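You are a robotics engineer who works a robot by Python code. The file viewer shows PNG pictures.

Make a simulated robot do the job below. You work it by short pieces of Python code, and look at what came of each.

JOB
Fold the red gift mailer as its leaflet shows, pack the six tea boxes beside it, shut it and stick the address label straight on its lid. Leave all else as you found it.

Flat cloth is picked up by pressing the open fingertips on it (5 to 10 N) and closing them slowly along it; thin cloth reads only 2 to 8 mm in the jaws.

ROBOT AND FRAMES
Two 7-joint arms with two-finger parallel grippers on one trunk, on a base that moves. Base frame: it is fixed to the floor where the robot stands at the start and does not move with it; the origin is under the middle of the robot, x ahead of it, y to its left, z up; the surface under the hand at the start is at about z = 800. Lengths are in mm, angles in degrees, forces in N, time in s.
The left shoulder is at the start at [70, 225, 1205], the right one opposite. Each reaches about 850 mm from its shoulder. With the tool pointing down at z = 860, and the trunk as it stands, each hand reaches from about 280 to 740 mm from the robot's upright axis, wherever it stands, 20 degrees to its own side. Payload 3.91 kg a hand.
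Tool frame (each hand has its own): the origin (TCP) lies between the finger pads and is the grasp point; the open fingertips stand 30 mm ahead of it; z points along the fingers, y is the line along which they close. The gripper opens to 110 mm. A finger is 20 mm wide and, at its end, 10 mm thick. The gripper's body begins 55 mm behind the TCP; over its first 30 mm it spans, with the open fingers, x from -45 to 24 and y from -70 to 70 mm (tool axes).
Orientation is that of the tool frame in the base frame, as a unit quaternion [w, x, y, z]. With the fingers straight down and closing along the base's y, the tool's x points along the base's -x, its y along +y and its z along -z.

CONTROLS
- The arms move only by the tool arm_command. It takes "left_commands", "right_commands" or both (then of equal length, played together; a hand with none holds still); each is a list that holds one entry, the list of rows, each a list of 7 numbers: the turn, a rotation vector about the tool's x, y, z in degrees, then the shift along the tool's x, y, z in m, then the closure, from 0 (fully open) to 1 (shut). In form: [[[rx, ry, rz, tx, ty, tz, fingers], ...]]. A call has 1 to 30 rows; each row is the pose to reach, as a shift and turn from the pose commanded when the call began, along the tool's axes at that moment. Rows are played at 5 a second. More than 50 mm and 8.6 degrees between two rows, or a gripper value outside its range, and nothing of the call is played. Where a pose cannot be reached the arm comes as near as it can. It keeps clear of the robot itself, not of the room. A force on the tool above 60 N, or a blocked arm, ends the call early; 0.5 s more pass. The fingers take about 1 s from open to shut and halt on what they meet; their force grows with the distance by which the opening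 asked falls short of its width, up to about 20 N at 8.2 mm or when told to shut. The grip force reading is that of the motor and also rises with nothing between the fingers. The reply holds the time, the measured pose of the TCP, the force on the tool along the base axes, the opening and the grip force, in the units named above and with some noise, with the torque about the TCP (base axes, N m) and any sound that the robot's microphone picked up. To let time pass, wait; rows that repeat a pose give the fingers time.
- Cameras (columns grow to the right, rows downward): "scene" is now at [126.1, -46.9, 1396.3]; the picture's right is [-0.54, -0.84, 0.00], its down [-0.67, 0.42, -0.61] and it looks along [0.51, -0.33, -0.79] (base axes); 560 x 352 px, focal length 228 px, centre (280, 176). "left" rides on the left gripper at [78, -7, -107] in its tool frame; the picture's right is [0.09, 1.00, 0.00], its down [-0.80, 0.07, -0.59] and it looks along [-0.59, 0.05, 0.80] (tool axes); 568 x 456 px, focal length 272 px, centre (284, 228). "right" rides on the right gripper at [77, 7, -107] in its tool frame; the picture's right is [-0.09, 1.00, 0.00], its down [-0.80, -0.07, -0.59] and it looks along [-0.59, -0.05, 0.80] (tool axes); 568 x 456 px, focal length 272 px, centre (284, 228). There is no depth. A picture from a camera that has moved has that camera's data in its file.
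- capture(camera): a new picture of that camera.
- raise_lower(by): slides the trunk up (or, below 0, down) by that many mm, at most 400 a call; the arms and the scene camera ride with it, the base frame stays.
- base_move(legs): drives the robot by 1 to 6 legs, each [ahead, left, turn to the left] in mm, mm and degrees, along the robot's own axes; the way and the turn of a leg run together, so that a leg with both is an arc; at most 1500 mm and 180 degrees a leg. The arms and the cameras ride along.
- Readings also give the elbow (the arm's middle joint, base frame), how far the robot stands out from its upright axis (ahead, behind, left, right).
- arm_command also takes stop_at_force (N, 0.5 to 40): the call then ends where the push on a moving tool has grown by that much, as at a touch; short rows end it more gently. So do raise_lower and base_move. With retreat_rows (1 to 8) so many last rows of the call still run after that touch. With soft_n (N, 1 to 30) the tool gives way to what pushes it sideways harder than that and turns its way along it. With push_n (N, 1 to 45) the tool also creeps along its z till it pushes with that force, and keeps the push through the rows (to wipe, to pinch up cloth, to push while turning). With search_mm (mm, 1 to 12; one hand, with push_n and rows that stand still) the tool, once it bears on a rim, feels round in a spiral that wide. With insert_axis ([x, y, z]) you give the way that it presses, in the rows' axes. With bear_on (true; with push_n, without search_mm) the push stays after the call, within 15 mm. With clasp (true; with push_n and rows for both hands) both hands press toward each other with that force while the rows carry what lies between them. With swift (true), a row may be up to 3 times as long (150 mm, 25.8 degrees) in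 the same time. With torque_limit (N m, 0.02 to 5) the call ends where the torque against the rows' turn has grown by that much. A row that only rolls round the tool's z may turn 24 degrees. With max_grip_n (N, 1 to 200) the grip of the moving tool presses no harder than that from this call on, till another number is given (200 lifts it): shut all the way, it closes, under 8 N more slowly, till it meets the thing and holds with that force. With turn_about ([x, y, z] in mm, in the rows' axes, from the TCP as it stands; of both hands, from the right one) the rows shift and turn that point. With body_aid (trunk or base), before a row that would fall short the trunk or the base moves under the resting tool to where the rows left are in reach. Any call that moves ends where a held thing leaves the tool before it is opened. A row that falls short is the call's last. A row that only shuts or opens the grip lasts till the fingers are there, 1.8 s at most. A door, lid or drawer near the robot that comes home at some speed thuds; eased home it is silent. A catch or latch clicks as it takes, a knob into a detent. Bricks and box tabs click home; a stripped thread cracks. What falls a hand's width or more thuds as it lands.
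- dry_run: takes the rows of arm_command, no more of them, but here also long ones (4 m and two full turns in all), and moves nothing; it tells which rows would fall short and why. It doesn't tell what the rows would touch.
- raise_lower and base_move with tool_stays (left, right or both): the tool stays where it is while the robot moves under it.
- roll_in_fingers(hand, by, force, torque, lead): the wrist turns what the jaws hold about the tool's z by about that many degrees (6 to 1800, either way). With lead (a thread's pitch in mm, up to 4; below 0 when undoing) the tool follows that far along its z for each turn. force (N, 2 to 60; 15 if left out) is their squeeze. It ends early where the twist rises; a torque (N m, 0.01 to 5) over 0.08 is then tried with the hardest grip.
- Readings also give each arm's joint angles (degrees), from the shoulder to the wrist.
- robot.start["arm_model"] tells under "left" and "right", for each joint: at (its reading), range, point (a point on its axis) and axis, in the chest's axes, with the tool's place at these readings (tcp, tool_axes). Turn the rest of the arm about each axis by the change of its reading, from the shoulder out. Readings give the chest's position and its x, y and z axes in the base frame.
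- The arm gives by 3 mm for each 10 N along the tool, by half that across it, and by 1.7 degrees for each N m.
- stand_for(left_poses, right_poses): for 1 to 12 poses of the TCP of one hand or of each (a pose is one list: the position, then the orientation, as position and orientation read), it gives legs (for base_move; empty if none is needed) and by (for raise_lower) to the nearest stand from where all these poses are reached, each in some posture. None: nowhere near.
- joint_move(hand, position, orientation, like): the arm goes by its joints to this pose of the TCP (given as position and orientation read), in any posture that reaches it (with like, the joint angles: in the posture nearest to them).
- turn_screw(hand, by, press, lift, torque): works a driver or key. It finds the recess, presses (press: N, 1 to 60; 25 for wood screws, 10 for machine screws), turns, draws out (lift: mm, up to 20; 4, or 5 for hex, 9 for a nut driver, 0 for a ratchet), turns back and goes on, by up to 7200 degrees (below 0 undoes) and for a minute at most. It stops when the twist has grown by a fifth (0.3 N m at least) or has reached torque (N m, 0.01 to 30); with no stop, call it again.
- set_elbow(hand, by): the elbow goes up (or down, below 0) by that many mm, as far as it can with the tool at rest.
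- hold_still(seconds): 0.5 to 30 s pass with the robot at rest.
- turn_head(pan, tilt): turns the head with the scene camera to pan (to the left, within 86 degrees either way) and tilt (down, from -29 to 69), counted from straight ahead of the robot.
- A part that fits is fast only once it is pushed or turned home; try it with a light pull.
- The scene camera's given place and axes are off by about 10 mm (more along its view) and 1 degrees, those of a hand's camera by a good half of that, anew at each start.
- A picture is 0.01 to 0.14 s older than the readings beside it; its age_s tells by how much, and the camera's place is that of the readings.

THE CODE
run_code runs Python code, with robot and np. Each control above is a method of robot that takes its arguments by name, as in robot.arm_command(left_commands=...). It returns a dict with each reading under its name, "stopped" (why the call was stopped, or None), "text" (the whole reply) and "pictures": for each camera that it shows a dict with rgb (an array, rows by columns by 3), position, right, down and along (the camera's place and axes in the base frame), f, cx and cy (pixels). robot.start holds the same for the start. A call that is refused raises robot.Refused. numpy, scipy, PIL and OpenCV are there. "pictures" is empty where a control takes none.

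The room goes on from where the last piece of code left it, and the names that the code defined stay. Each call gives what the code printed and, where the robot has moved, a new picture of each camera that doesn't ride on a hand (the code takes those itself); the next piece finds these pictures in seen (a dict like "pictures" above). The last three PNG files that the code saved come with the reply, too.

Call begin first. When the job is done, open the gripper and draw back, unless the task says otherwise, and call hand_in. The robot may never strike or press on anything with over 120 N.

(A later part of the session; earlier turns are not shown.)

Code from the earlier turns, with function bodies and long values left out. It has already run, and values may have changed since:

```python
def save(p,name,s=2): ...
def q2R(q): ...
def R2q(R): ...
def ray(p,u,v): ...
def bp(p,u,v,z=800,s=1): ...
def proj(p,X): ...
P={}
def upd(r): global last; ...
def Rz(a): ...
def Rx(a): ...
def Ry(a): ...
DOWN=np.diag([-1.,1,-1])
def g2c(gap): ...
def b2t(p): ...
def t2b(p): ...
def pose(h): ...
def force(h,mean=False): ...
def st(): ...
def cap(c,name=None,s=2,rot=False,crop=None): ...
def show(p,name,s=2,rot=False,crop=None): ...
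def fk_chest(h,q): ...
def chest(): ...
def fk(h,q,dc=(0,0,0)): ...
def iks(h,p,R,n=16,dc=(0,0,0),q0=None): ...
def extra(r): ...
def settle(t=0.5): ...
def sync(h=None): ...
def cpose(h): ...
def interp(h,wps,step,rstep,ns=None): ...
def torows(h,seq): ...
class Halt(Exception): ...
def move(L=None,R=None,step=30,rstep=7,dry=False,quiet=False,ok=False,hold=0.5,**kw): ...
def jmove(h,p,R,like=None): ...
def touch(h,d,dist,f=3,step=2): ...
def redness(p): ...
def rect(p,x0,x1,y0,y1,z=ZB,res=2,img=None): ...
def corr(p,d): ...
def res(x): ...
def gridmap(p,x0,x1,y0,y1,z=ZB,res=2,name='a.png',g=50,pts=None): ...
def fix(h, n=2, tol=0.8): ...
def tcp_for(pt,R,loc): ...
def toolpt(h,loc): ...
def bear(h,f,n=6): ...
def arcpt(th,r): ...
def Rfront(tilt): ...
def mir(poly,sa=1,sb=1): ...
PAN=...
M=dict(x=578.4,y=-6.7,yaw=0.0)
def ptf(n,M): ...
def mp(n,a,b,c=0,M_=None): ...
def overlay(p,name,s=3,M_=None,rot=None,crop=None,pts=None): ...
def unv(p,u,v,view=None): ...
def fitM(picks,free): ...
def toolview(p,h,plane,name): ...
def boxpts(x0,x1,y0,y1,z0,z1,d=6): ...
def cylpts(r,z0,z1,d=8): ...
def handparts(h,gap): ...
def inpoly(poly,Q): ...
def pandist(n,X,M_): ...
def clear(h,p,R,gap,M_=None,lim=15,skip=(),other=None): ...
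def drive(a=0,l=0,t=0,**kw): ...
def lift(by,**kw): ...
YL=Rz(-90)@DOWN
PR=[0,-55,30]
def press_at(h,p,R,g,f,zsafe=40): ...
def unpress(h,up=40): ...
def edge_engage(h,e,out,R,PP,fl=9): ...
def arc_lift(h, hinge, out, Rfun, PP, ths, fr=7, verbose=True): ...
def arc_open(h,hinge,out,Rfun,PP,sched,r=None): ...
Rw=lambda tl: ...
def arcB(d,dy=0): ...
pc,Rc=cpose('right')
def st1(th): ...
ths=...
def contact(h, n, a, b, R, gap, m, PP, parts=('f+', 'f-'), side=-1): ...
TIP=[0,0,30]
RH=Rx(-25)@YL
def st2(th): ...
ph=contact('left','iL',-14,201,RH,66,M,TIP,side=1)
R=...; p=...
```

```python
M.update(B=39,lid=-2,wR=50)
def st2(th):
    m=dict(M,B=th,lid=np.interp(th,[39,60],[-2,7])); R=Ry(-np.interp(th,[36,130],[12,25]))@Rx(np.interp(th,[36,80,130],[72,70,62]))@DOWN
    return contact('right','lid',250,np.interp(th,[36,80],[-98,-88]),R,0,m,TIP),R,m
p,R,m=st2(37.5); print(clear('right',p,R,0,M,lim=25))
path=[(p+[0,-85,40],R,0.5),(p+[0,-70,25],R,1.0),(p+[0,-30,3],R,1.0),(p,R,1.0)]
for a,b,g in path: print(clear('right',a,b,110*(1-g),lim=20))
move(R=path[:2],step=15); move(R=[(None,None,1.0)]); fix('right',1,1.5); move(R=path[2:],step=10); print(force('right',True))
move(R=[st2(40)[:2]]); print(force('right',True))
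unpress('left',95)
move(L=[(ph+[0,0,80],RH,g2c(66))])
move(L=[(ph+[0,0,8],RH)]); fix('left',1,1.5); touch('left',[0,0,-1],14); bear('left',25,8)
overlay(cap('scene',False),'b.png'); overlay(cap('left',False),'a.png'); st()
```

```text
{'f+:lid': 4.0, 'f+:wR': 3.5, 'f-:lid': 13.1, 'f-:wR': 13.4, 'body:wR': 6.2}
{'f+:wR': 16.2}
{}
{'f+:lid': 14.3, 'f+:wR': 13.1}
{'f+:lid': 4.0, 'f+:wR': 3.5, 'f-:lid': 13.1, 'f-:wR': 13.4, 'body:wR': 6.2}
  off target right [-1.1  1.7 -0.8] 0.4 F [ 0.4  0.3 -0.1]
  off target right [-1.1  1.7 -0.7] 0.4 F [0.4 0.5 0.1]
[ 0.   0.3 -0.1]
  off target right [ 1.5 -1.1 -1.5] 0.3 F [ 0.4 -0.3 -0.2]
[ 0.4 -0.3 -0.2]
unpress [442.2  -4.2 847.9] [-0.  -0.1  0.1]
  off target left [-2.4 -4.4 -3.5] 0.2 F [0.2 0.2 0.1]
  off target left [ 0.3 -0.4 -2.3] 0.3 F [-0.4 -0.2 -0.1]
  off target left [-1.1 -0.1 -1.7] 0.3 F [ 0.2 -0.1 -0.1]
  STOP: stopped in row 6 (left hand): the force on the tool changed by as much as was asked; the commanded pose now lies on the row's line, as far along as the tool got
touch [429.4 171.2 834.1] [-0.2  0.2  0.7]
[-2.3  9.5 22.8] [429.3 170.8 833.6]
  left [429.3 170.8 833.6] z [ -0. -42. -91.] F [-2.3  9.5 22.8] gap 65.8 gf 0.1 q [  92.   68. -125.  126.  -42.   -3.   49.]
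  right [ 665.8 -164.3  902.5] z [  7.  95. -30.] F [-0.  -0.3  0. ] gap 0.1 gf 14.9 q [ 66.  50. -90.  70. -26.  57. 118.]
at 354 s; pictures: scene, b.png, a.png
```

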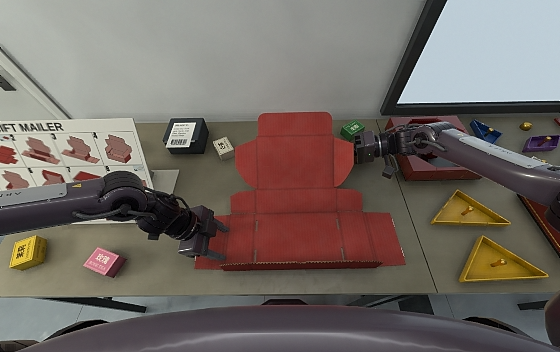

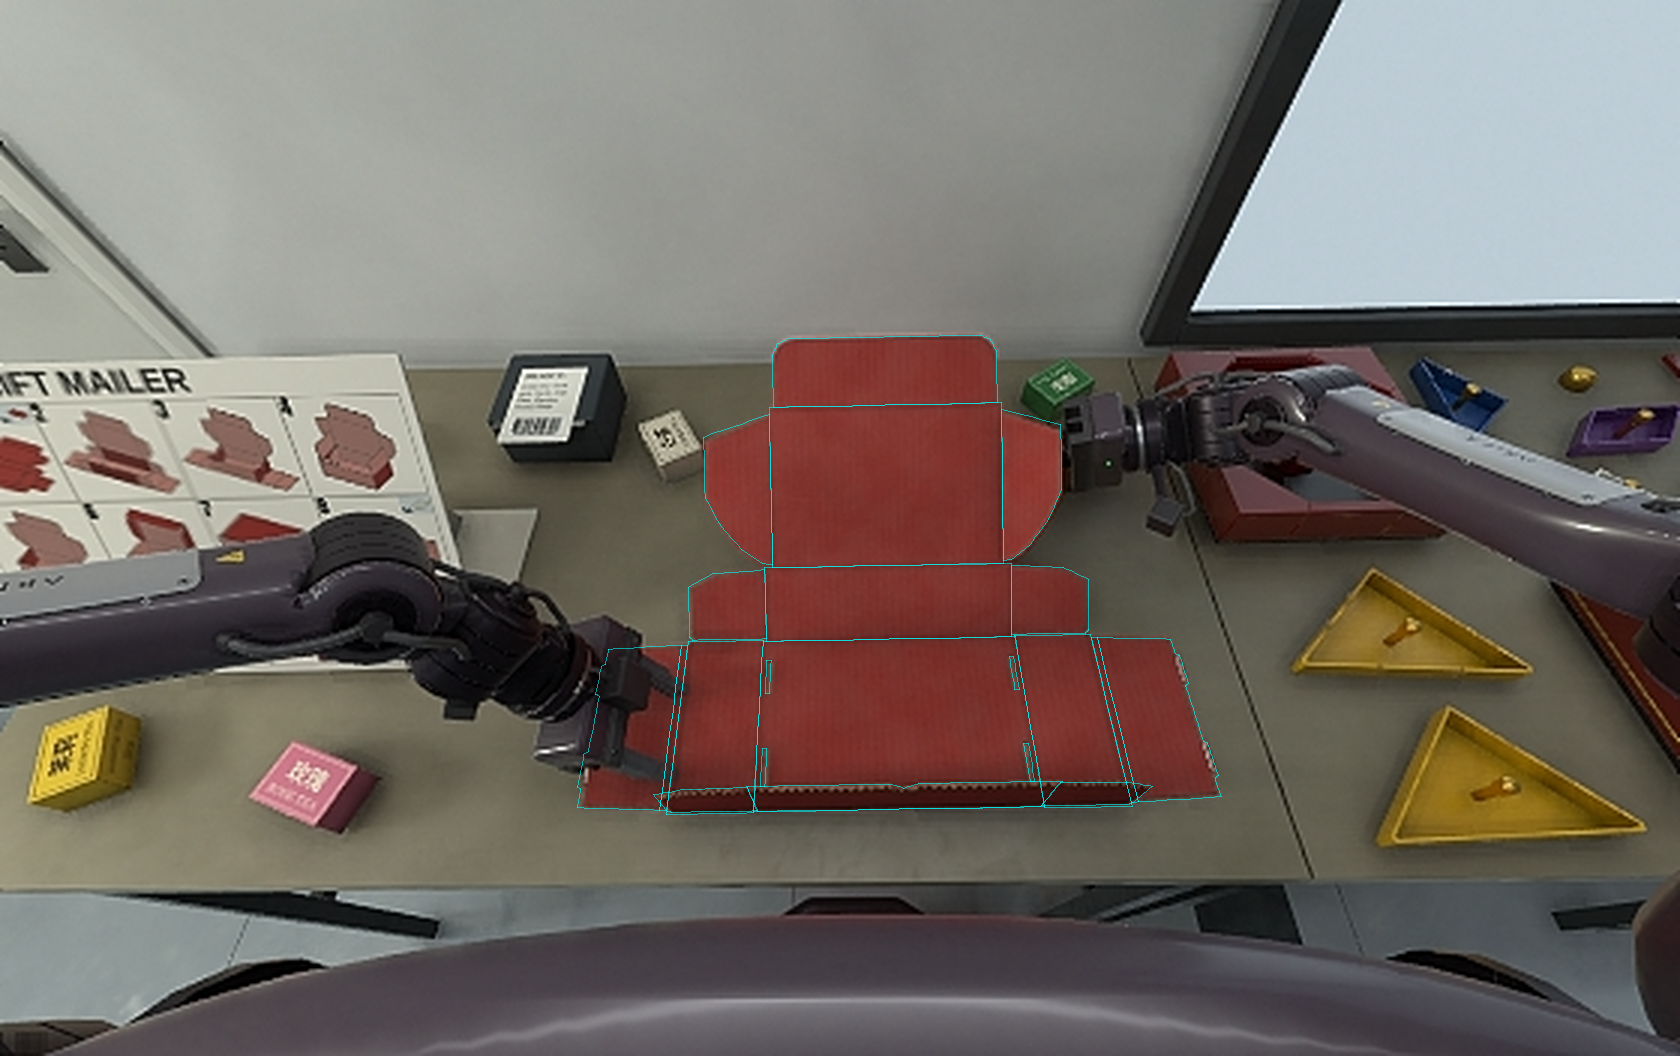

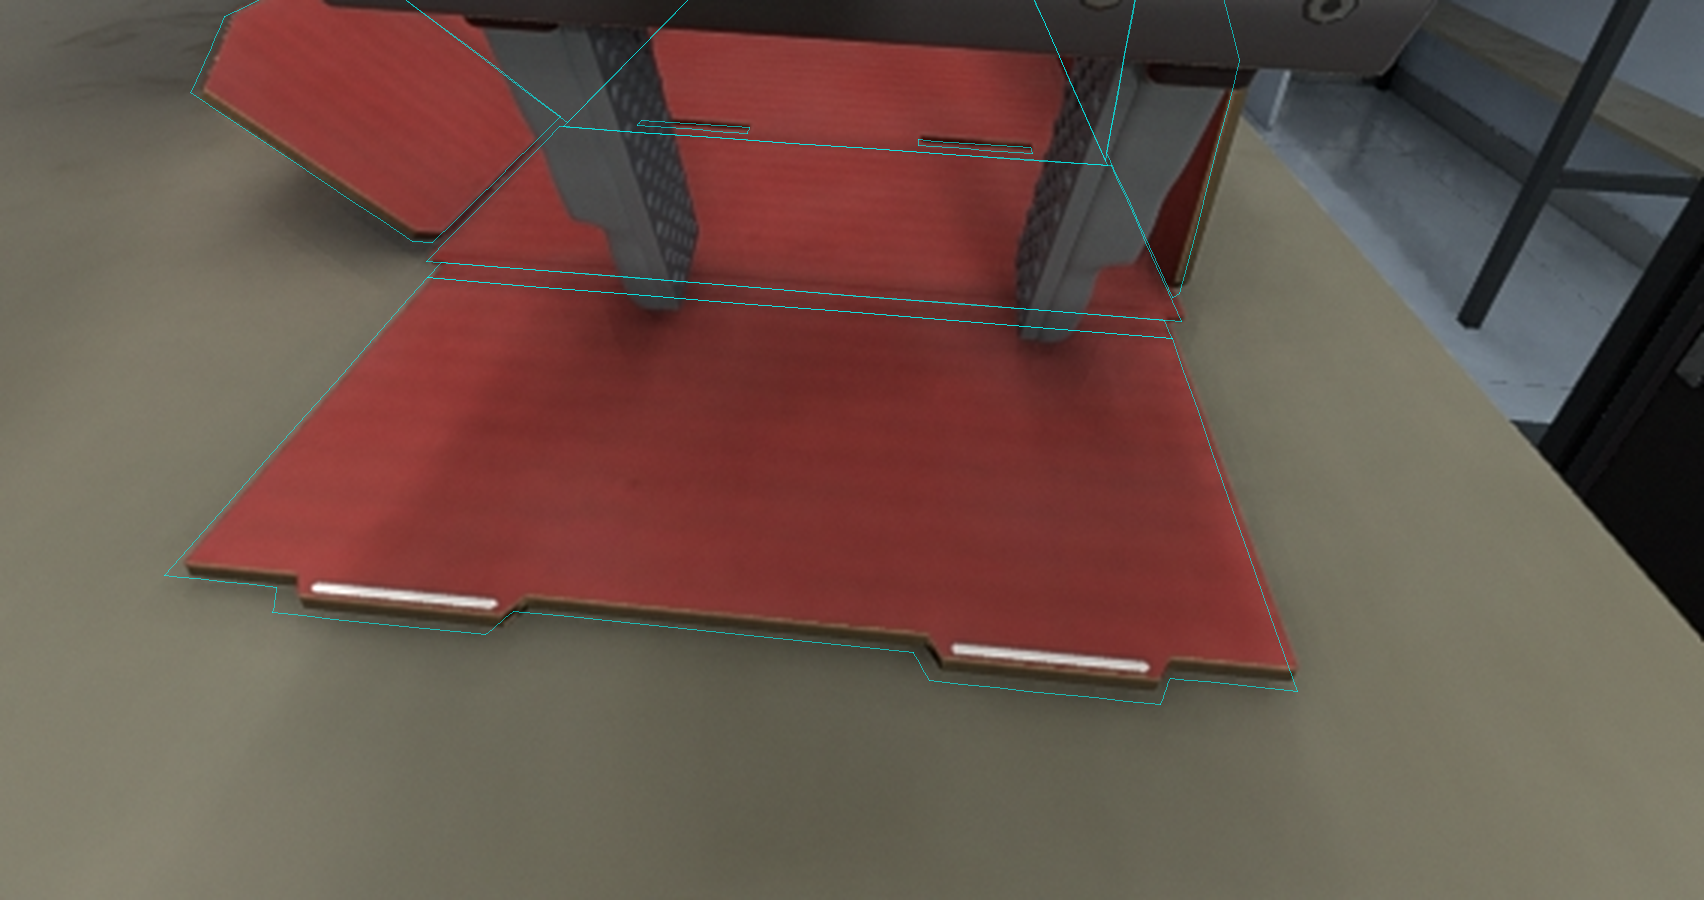

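```python
move(R=[st2(t)[:2] for t in range(50,131,10)],dry=True)
for ths in ([46,52,58,64,70],[76,82,88,94,100],[106,112,118,124]):
    move(R=[st2(t)[:2] for t in ths],quiet=True); print(ths[-1],force('right',True),force('left',True))
    if not 0.5<np.linalg.norm(force('right',True))<10: break
M.update(B=ths[-1],lid=7); overlay(cap('left',False),'a.png'); overlay(cap('scene',False),'b.png'); overlay(cap('right',False),'c.png'); st()
```

```text
dry: every row is in reach
70 [ 1.3 -1.   0.1] [-2.5  9.2 22. ]
  off target right [ 1.6 -0.6 -2. ] 0.4 F [ 1.1 -1.3 -0. ]
100 [ 1.1 -1.3 -0. ] [-2.2  9.3 25. ]
124 [0.9 1.2 0.1] [-2.   8.  24.5]
  left [427.7 168.9 833.8] z [ -0. -42. -91.] F [-2.   8.  24.5] gap 65.7 gf 0.0 q [  92.   68. -125.  125.  -42.   -2.   48.]
  right [ 422.4 -157.5  957.7] z [ 18.  89. -41.] F [0.9 1.2 0.1] gap 0.1 gf 15.5 q [ 50.  96. -87. 133. -14.  28. 110.]
at 359 s; pictures: scene, a.png, b.png, c.png
```

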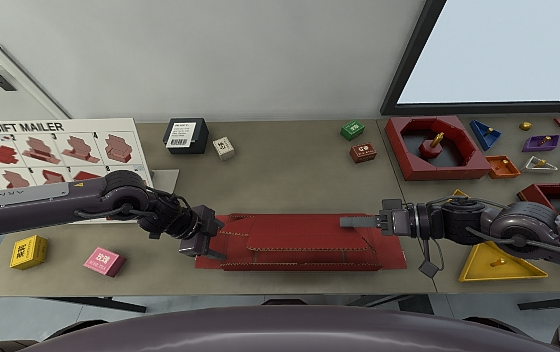

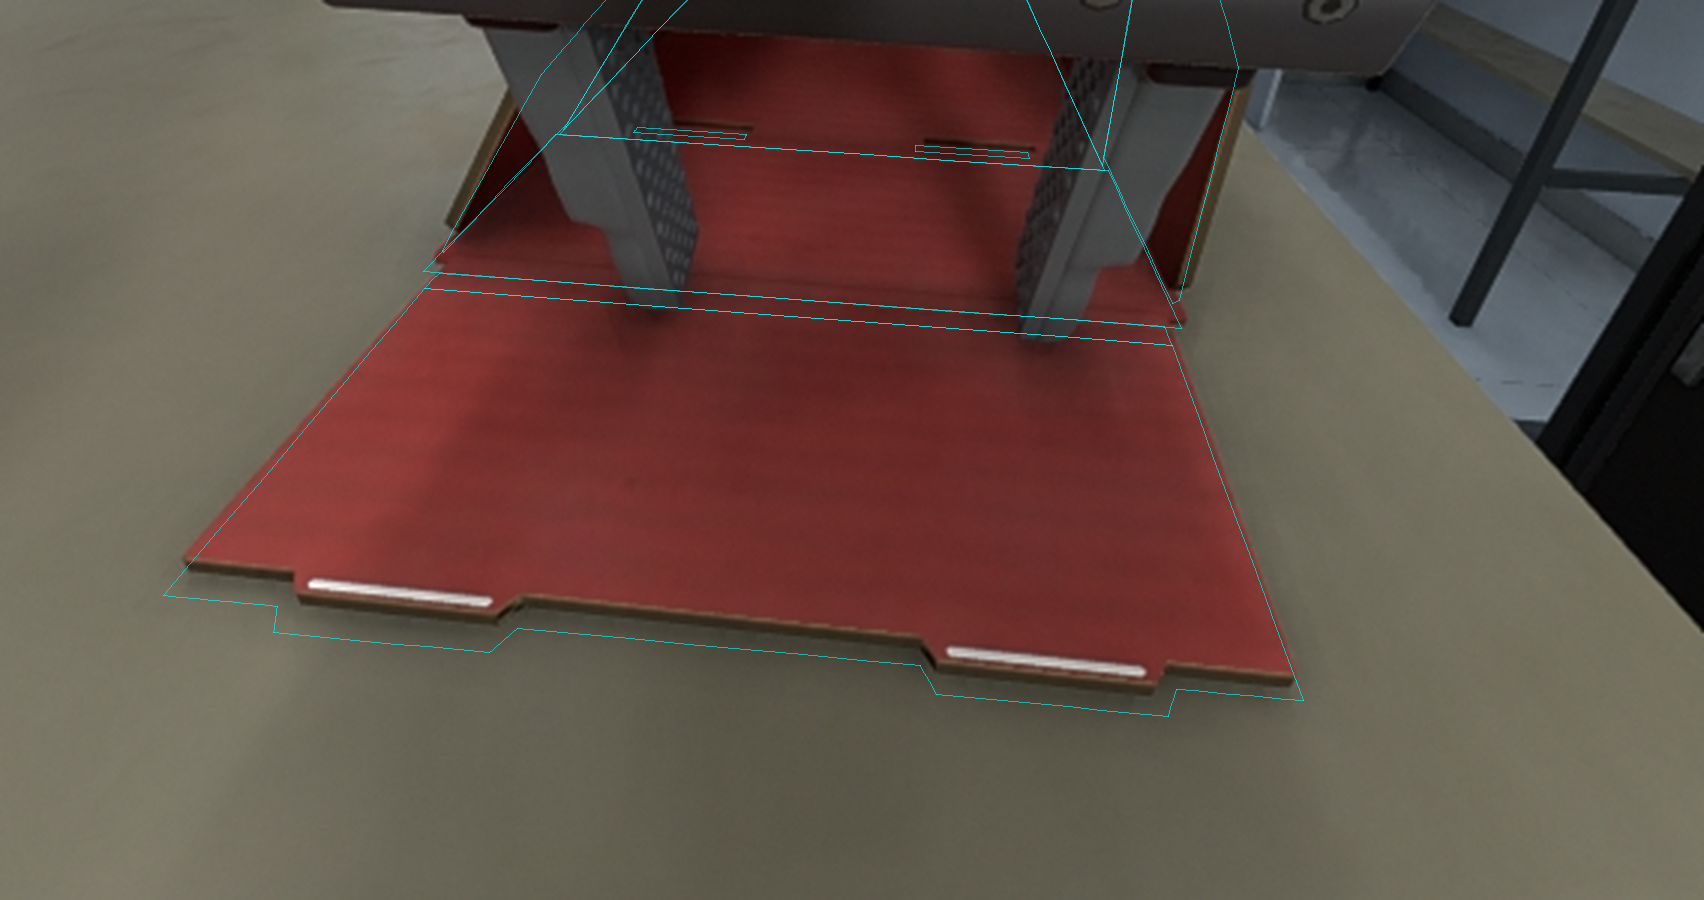

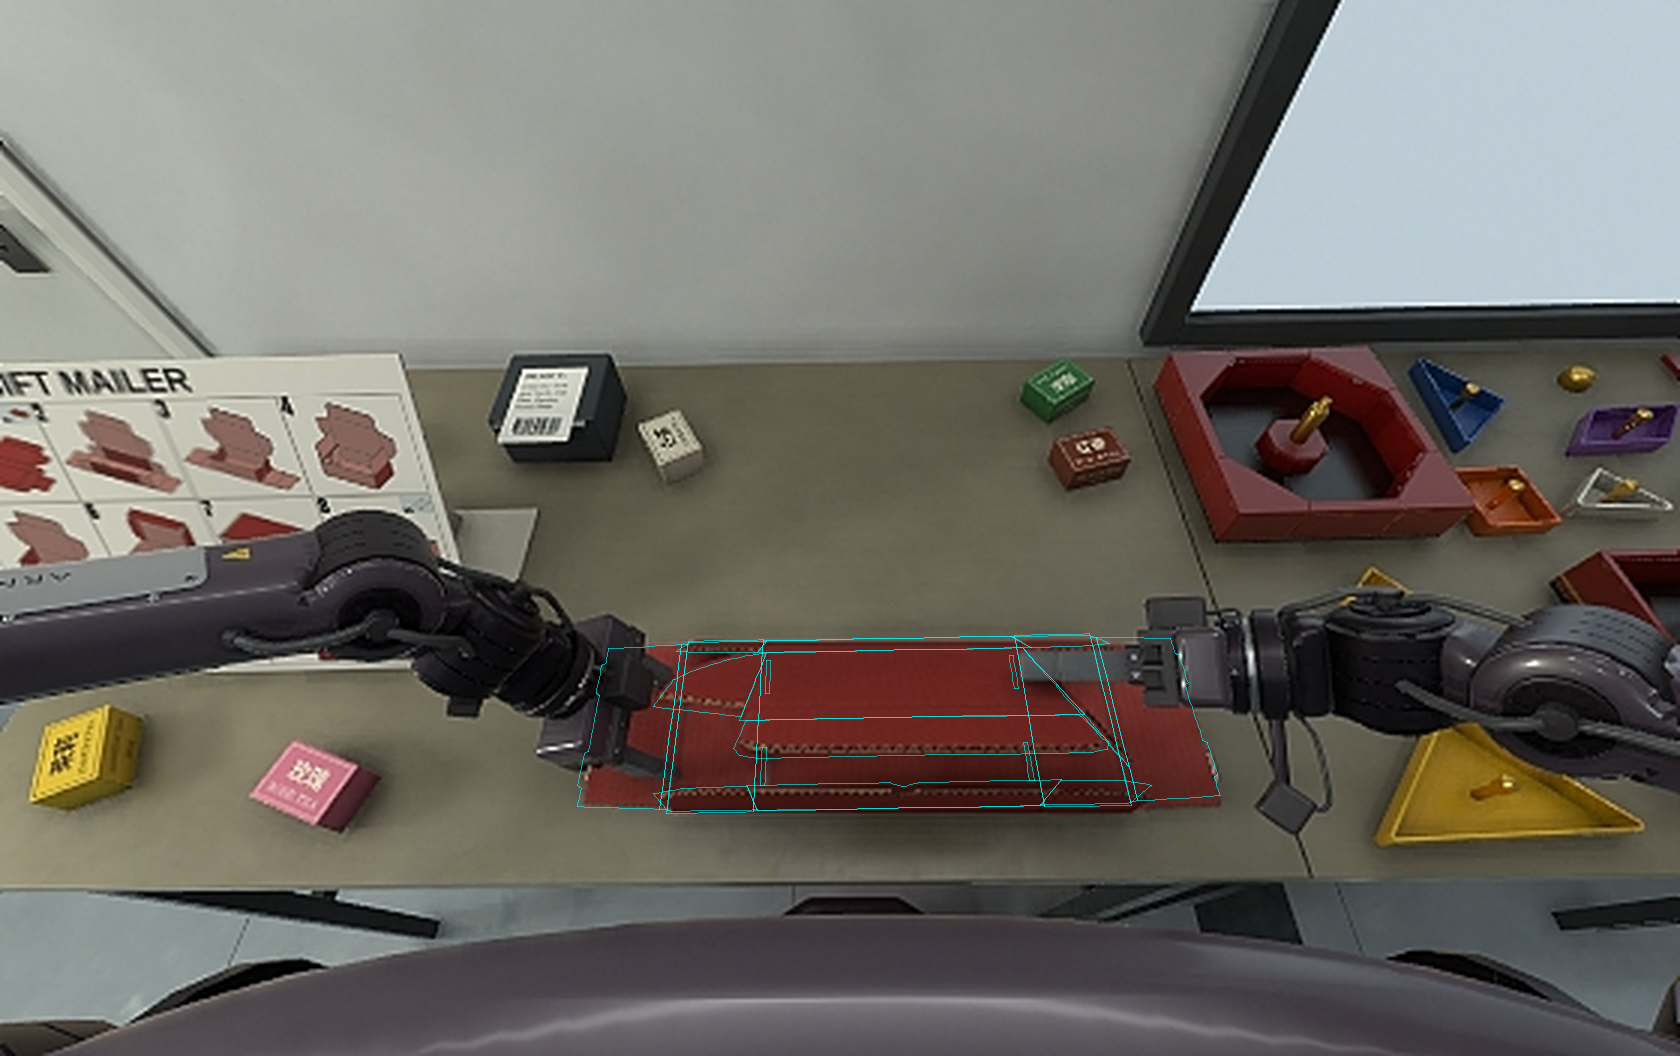

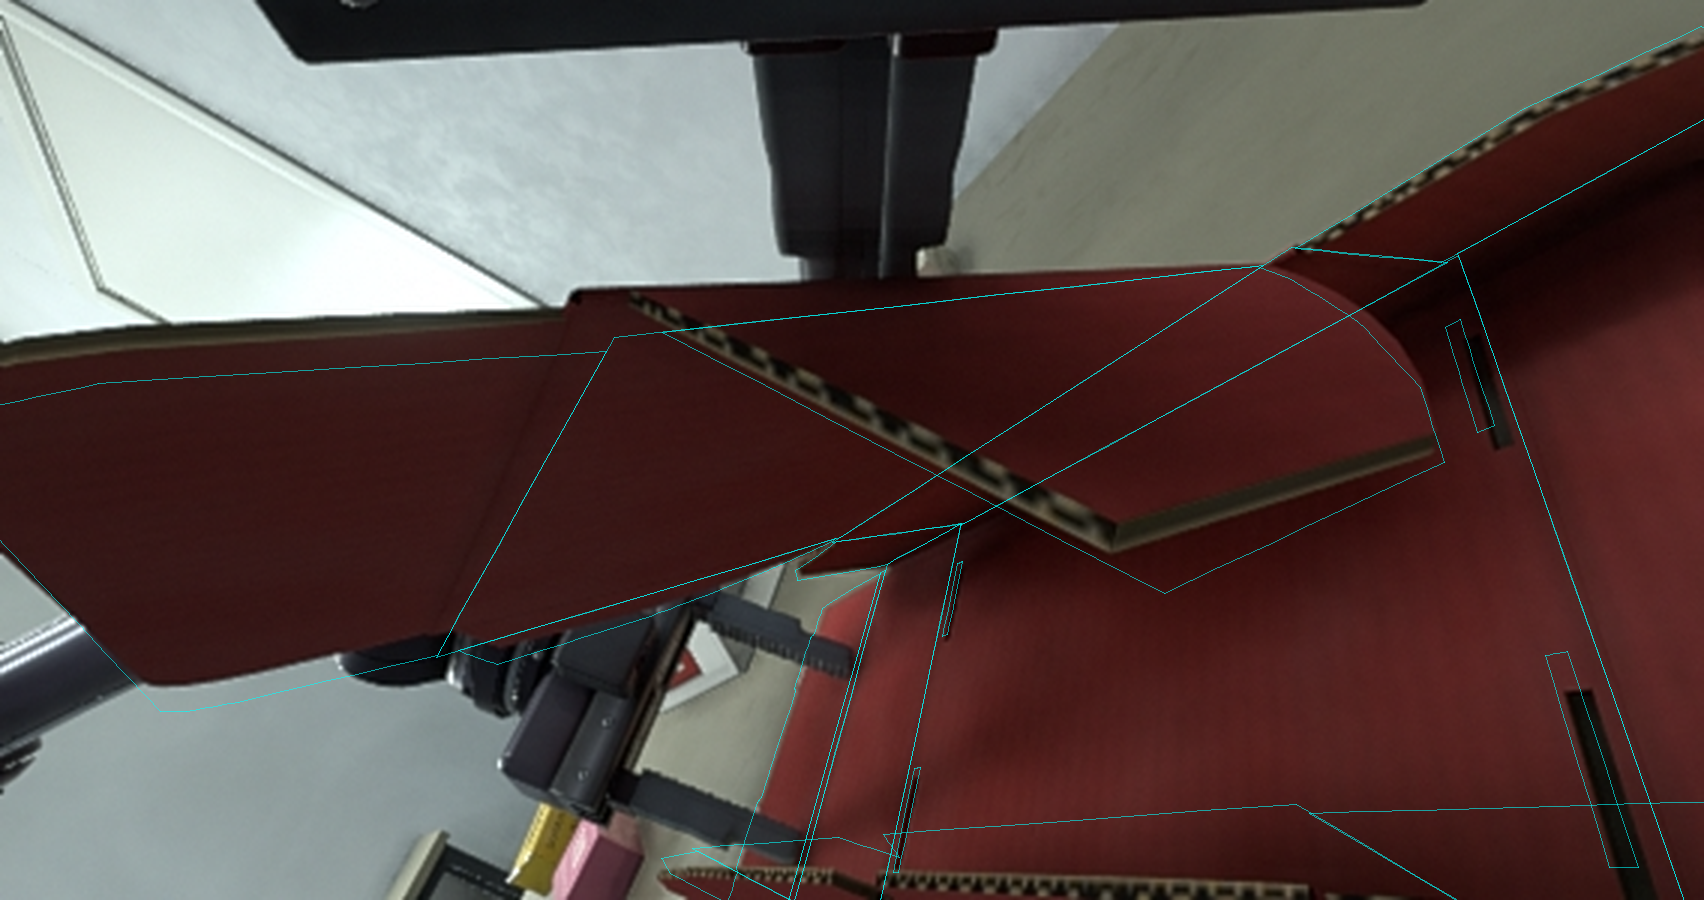

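```python
move(R=[st2(t)[:2] for t in (128,131,134)],quiet=True,hold=1.0); print(force('right',True))
move(R=[st2(t)[:2] for t in (126,118,110,102,94,86,78)],quiet=True); print(force('right',True))
p,R=cpose('right'); move(R=[(p+[0,-70,10],R),([470,-250,1020],Rz(90)@Ry(-25)@DOWN)])
M.update(B=90,lid=0,x=439,y=-43,yaw=-1); overlay(cap('right',False),'a.png'); overlay(cap('scene',False),'b.png'); st()
```

```text
off target right [ 2.2 -0.8 -1.1] 0.3 F [-0.1 -0.2  1.9]
[-0.1 -0.2  1.9]
  off target right [ 1.8 -3.4 -1.9] 0.5 F [0.1 0.2 0.2]
[0.1 0.2 0.2]
  off target right [ 2.  -1.5 -1.9] 0.2 F [-0.1 -0.1  0.5]
  left [428.5 168.8 833.9] z [ -0. -42. -91.] F [-1.7  7.1 24.1] gap 65.7 gf 0.1 q [  91.   68. -125.  125.  -41.   -2.   48.]
  right [ 472.  -251.5 1018.1] z [  0.  42. -91.] F [-0.1 -0.1  0.5] gap 0.1 gf 15.5 q [ 88.  82. -79. 125. -79.  23.  47.]
at 368 s; pictures: scene, a.png, b.png
```

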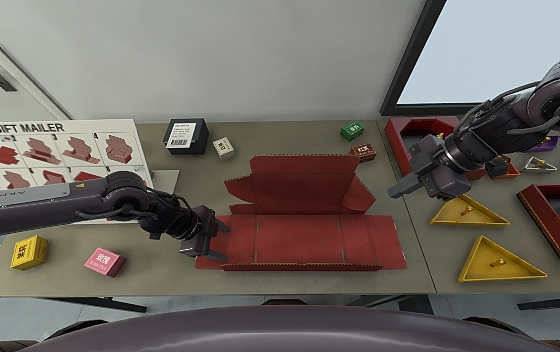

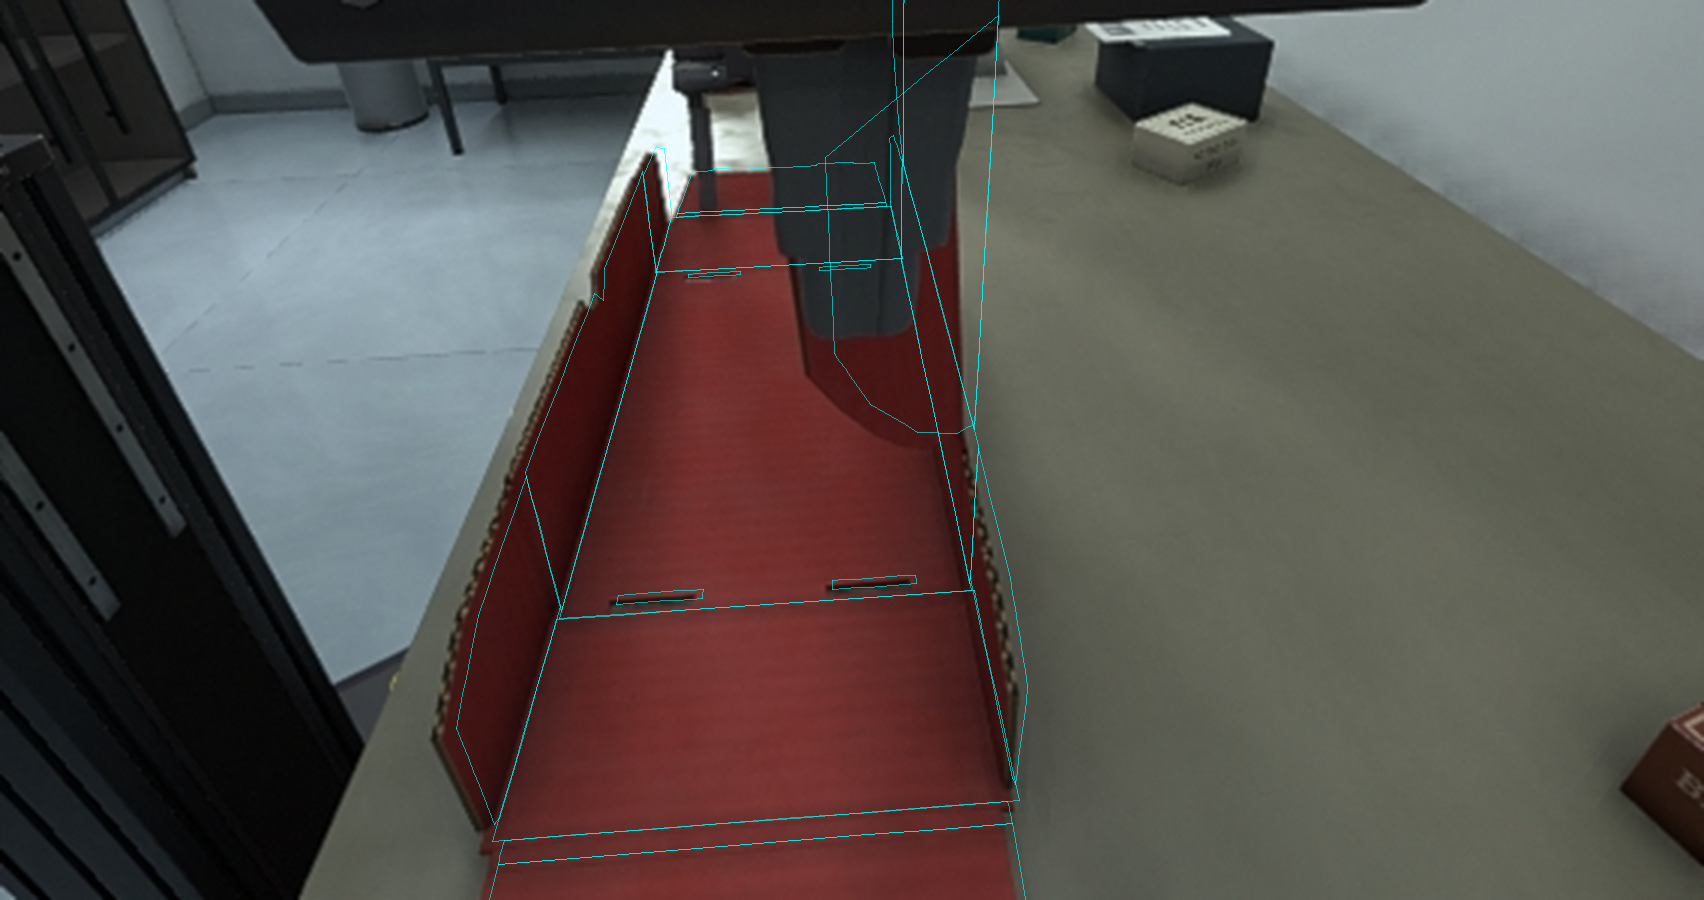

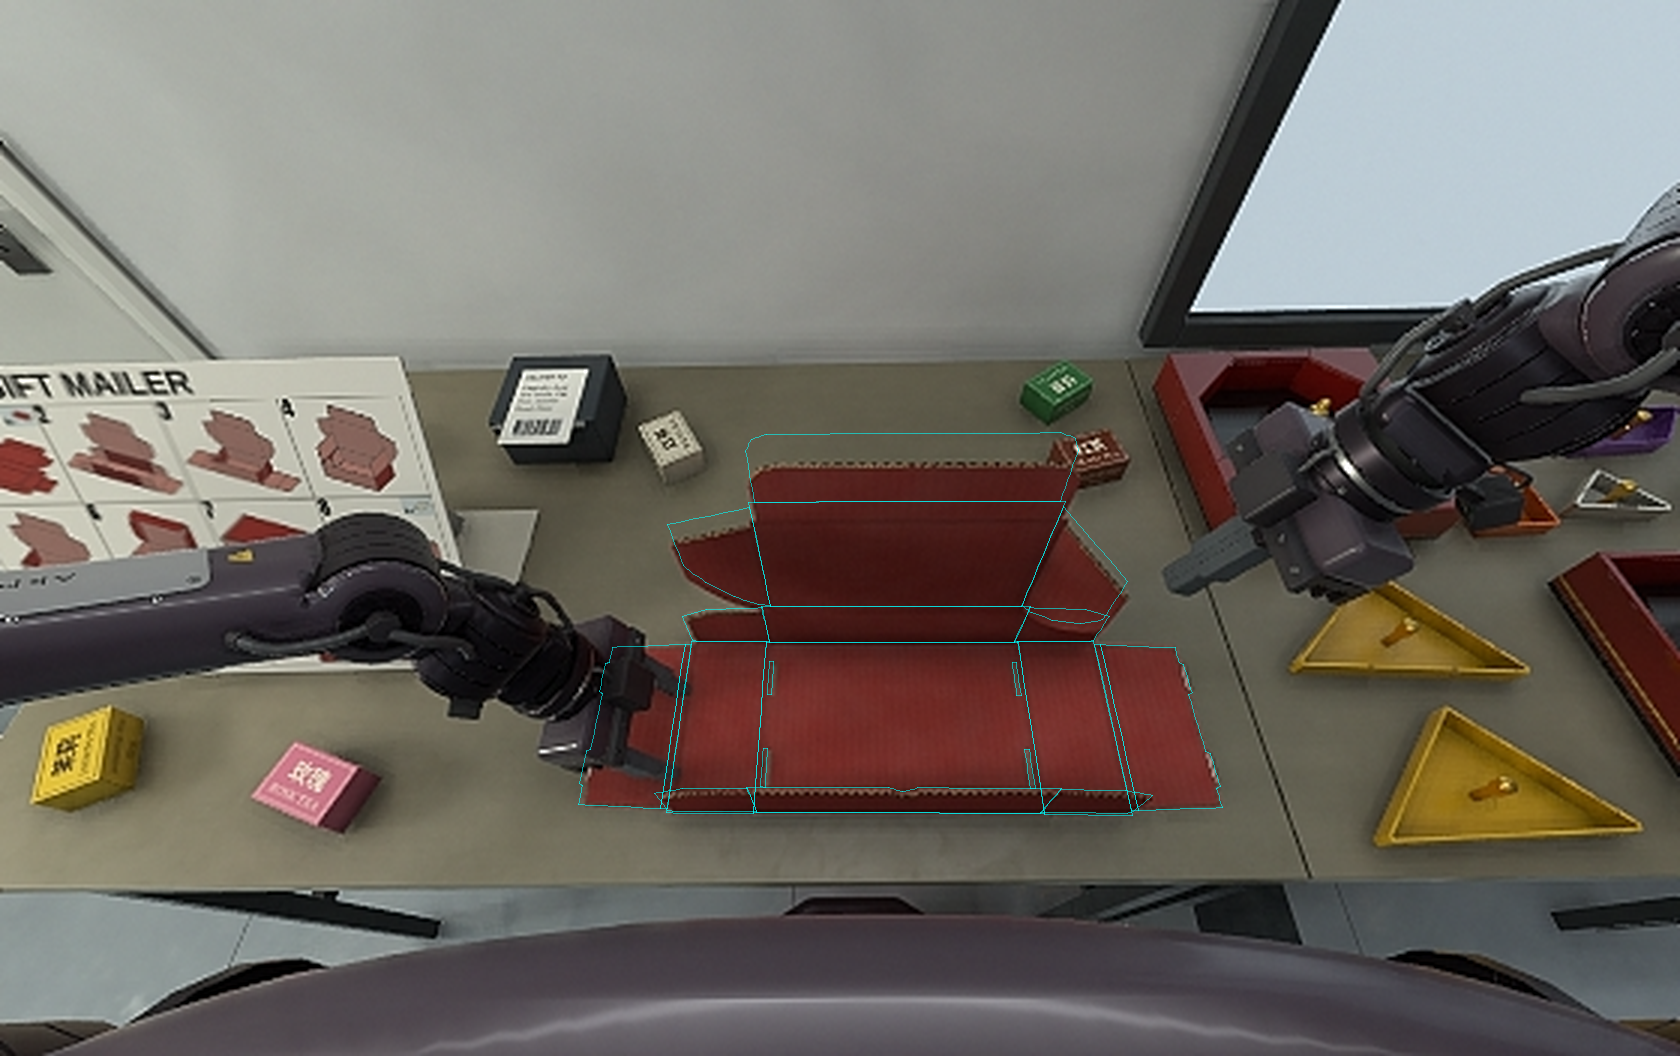

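```python
p=P['right']; s_=P['scene']
fitM([(p,'base',-41.8,-116.6,654,601),(p,'base',41.8,-116.6,870,586),(p,'base',-41.8,116.6,712,279),(p,'F',-152,-11,585,304),(p,'eFR',-134,-195,442,735),(p,'eFL',-134,195,655,155),
 (p,'eBR',134,-195,1013,690),(p,'wR',221,-176,806,374),(s_,'tuck',372.5,93,772,467),(s_,'tuck',372.5,-93,1060,463),(s_,'lid',306.5,112,753,524)],['x','y','yaw','F','B','lid','tuck','wR'])
unpress('left',70)
hp=mp('base',-18,55)+[0,0,30]
print(clear('left',hp,YL,55,skip=('base',),lim=25))
move(L=[(cpose('left')[0]+[0,0,30],YL),(hp+[0,0,90],YL,0.5)])
press_at('left',hp,YL,0.5,20)
def mind(d,ex=()): 
    v=[x for k,x in d.items() if not any(e in k for e in ex)]; return min(v) if v else 30
def earpose(h,n,phi,R,r=56,zc=38):
    sa=-1 if n[1]=='F' else 1; sb=1 if n[2]=='L' else -1; m=dict(M); m[n]=phi
    return contact(h,n,sa*(79+zc),sb*(119.7+r),R,0,m,TIP),R,m
oth=('left',*pose('left'),55)
for tl in (10,25,40):
  for fw in (0,15):
    R=Ry(-fw)@Rx(tl)@DOWN
    print('F',tl,fw,[clear('right',*earpose('right','eFR',f,R)[:2],0,earpose('right','eFR',f,R)[2],skip=('eFR',),other=oth) for f in (0,65,130)])
for tl in (50,60):
  for y1 in (20,35,50):
    out=[]
    for f in (0,45,90,130):
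        R=Rz(-np.interp(f,[0,130],[0,y1]))@Rx(tl)@DOWN; p,R,m=earpose('right','eBR',f,R); m['eFR']=90
        out.append(clear('right',p,R,0,m,skip=('eBR',),other=oth))
    print('B',tl,y1,out)
```

```text
{'x': 436.9, 'y': -44.9, 'yaw': -0.6, 'F': 89.7, 'B': 93.6, 'lid': 0.3, 'tuck': -0.9, 'wR': 46.8} res [-0.4 -0.  -0.2  0.3  1.1  1.2  0.5  2.6 -0.3 -0.8 -0.1  1.8 -0.1 -0.6  0.1 -0.2 -2.  -0.7  3.4 -0.2 -1.4 -0.3]
unpress [425.7 175.8 848.7] [-0.1 -0.1  0.1]
  off target left [ 2.4  1.  -2.8] 0.4 F [-0.1  0.   0.1]
{'f+:table': 2.5, 'f-:F': 18.7, 'f-:table': 2.5, 'body:F': 13.0}
  off target left [ 2.2  1.5 -2.7] 0.5 F [-0.1  0.  -0.2]
  off target left [ 0.4  1.5 -3.6] 0.6 F [-0.2  0.6 -0.2]
  STOP: stopped in row 6 (left hand): the force on the tool changed by as much as was asked; the commanded pose now lies on the row's line, as far along as the tool got
touch [421.1   8.9 833.4] [0.1 0.  0.2]
[-0.3  4.6 21.5] [421.5  10.  833.2]
F 10 0 [{}, {'body:wR': 13.1}, {}]
F 10 15 [{}, {}, {}]
F 25 0 [{}, {}, {'body:wR': 3.5, 'wrist:wR': 13.1}]
F 25 15 [{}, {}, {}]
F 40 0 [{}, {}, {'body:wR': 4.5}]
F 40 15 [{}, {}, {}]
B 50 20 [{}, {}, {'body:wR': 6.5}, {'f+:eFR': 11.6, 'f-:eFR': 8.4, 'body:wR': 0.0}]
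B 50 35 [{}, {}, {'body:wR': 9.8}, {'f+:eFR': 10.5, 'f-:eFR': 0.0, 'body:wR': 8.1}]
B 50 50 [{}, {}, {'body:wR': 13.1}, {'f+:eFR': 10.9, 'f-:eFR': 0.0, 'body:eFR': 5.0}]
B 60 20 [{}, {}, {}, {'f+:eFR': 9.2, 'f-:eFR': 8.9, 'body:wR': 0.0}]
B 60 35 [{}, {}, {}, {'f+:eFR': 3.6, 'f-:eFR': 0.0, 'body:wR': 10.0}]
B 60 50 [{}, {}, {}, {'f+:eFR': 3.0, 'f-:eFR': 0.0, 'body:eFR': 1.6}]
at 382 s; pictures: scene
```

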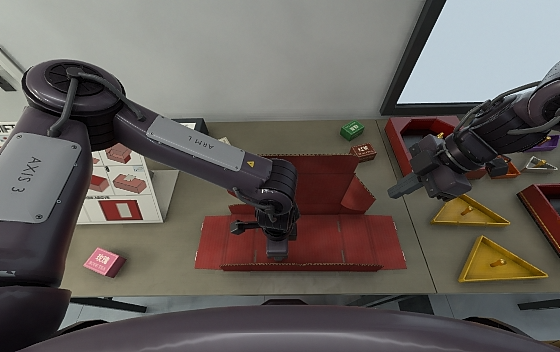

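```python
def eBRp(f,tl=57,y1=42):
    R=Rz(-np.interp(f,[0,130],[0,y1]))@Rx(tl)@DOWN; return earpose('right','eBR',f,R,zc=40)
for f in (-12,0,30,60,90,110,130,138):
    p,R,m=eBRp(f); print(f,p,clear('right',p,R,0,m,skip=('eBR',),other=oth,lim=20))
p,R,m=eBRp(-12)
app=[([520,-300,980],Rx(35)@DOWN),(p+[0,-45,45],R),(p,R)]
for a,b in app: print(clear('right',np.array(a),b,0,lim=25))
move(R=app+[eBRp(f)[:2] for f in (0,30,60,90,110,130)],dry=True)
```

```text
-12 [ 539.1 -242.2  860.5] {}
0 [ 524.6 -246.7  859.6] {}
30 [ 491.  -245.2  857.7] {}
60 [ 461.7 -228.3  856.2] {}
90 [ 443.9 -199.   855.3] {}
110 [ 441.5 -176.1  855.3] {'body:eFR': 9.5, 'body:wR': 10.2}
130 [ 447.3 -154.2  855.7] {'body:eFR': 0.0, 'body:wR': 15.7}
138 [ 451.2 -148.4  856. ] {'body:eFR': 0.0, 'body:wR': 16.4}
{}
{}
{'f+:eBR': 15.0, 'f-:eBR': 14.5}
dry: every row is in reach
at 382 s; pictures: scene
```

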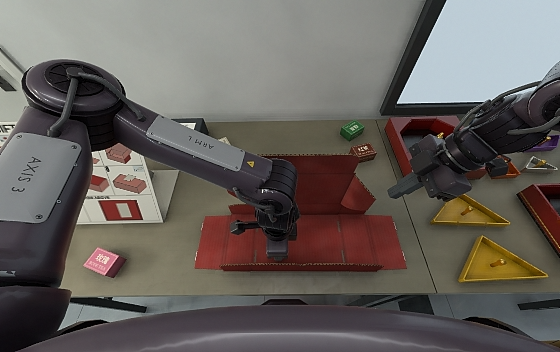

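```python
res_=[]
for tl in (55,62,70):
  for y1 in (15,25,32):
    for zc in (30,40):
      for ro in (0,-20,20):
        R=Rz(-y1)@Rx(tl)@Rz(ro)@DOWN; p,R,m=earpose('right','eBR',134,R,r=60,zc=zc)
        c=clear('right',p,R,0,m,skip=('eBR',),lim=25); res_.append((mind(c),tl,y1,zc,ro,c))
for x in sorted(res_,key=lambda x:-x[0])[:6]: print(x)
```

```text
(12.7, 62, 32, 40, 20, {'body:oR': 23.0, 'body:wR': 15.2, 'wrist:eFR': 24.3, 'cam:eFR': 12.7})
(12.1, 62, 32, 30, 20, {'f+:base': 23.8, 'f-:base': 15.5, 'f-:table': 18.0, 'body:oR': 13.0, 'body:sR': 24.2, 'body:wR': 21.5, 'body:table': 15.5, 'wrist:eFR': 19.4, 'cam:eFR': 12.1})
(11.7, 55, 32, 30, 20, {'f+:base': 24.0, 'f-:base': 16.3, 'f-:table': 18.8, 'body:wR': 11.7, 'cam:eFR': 11.8})
(11.1, 62, 32, 30, 0, {'f-:base': 18.0, 'f-:table': 20.5, 'body:eFR': 11.1, 'body:oR': 17.3, 'body:sR': 21.6, 'body:iR': 24.8, 'body:wR': 12.9, 'body:table': 19.8, 'wrist:eFR': 19.5, 'cam:eFR': 16.3})
(11.1, 70, 32, 40, 0, {'body:eFR': 11.1, 'body:oR': 13.3, 'body:sR': 18.5, 'body:iR': 20.8, 'body:wR': 14.5, 'body:table': 15.8, 'wrist:eFR': 14.2, 'cam:eFR': 16.8})
(10.6, 62, 32, 40, 0, {'body:eFR': 10.6, 'body:wR': 10.8, 'wrist:eFR': 24.5, 'cam:eFR': 23.4})
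at 382 s; pictures: none, as the robot has not moved
```

```python
def eBRp(f):
    k=np.interp(f,[0,120],[0,1]); R=Rz(-32*k)@Rx(57+5*k)@Rz(15*k)@DOWN; return earpose('right','eBR',f,R,r=58,zc=38)
p,R,m=eBRp(-14)
move(R=[([520,-300,980],Rx(35)@DOWN),(p+[0,-45,45],R),(p,R)]); fix('right',1,1.5)
for fs in ([-5,5,15,25,35,45],[55,65,75,85,95,105],[112,119,126]):
    move(R=[eBRp(f)[:2] for f in fs],quiet=True); print(fs[-1],force('right',True))
    if np.linalg.norm(force('right',True))>6: break
M['eBR']=fs[-1]; overlay(cap('right',False),'a.png')
move(R=[eBRp(f)[:2] for f in (115,100,85,70)],quiet=True)
M['eBR']=88; overlay(cap('right',False),'b.png'); overlay(cap('scene',False),'c.png')
```

```text
off target right [ 1.7 -0.  -2.3] 0.3 F [-0.3 -0.2 -0.1]
  off target right [ 4.3 -5.5  1.9] 0.5 F [ 7.  -5.7  3.9]
45 [ 7.  -5.7  3.9]
at 393 s; pictures: scene, a.png, b.png, c.png
```

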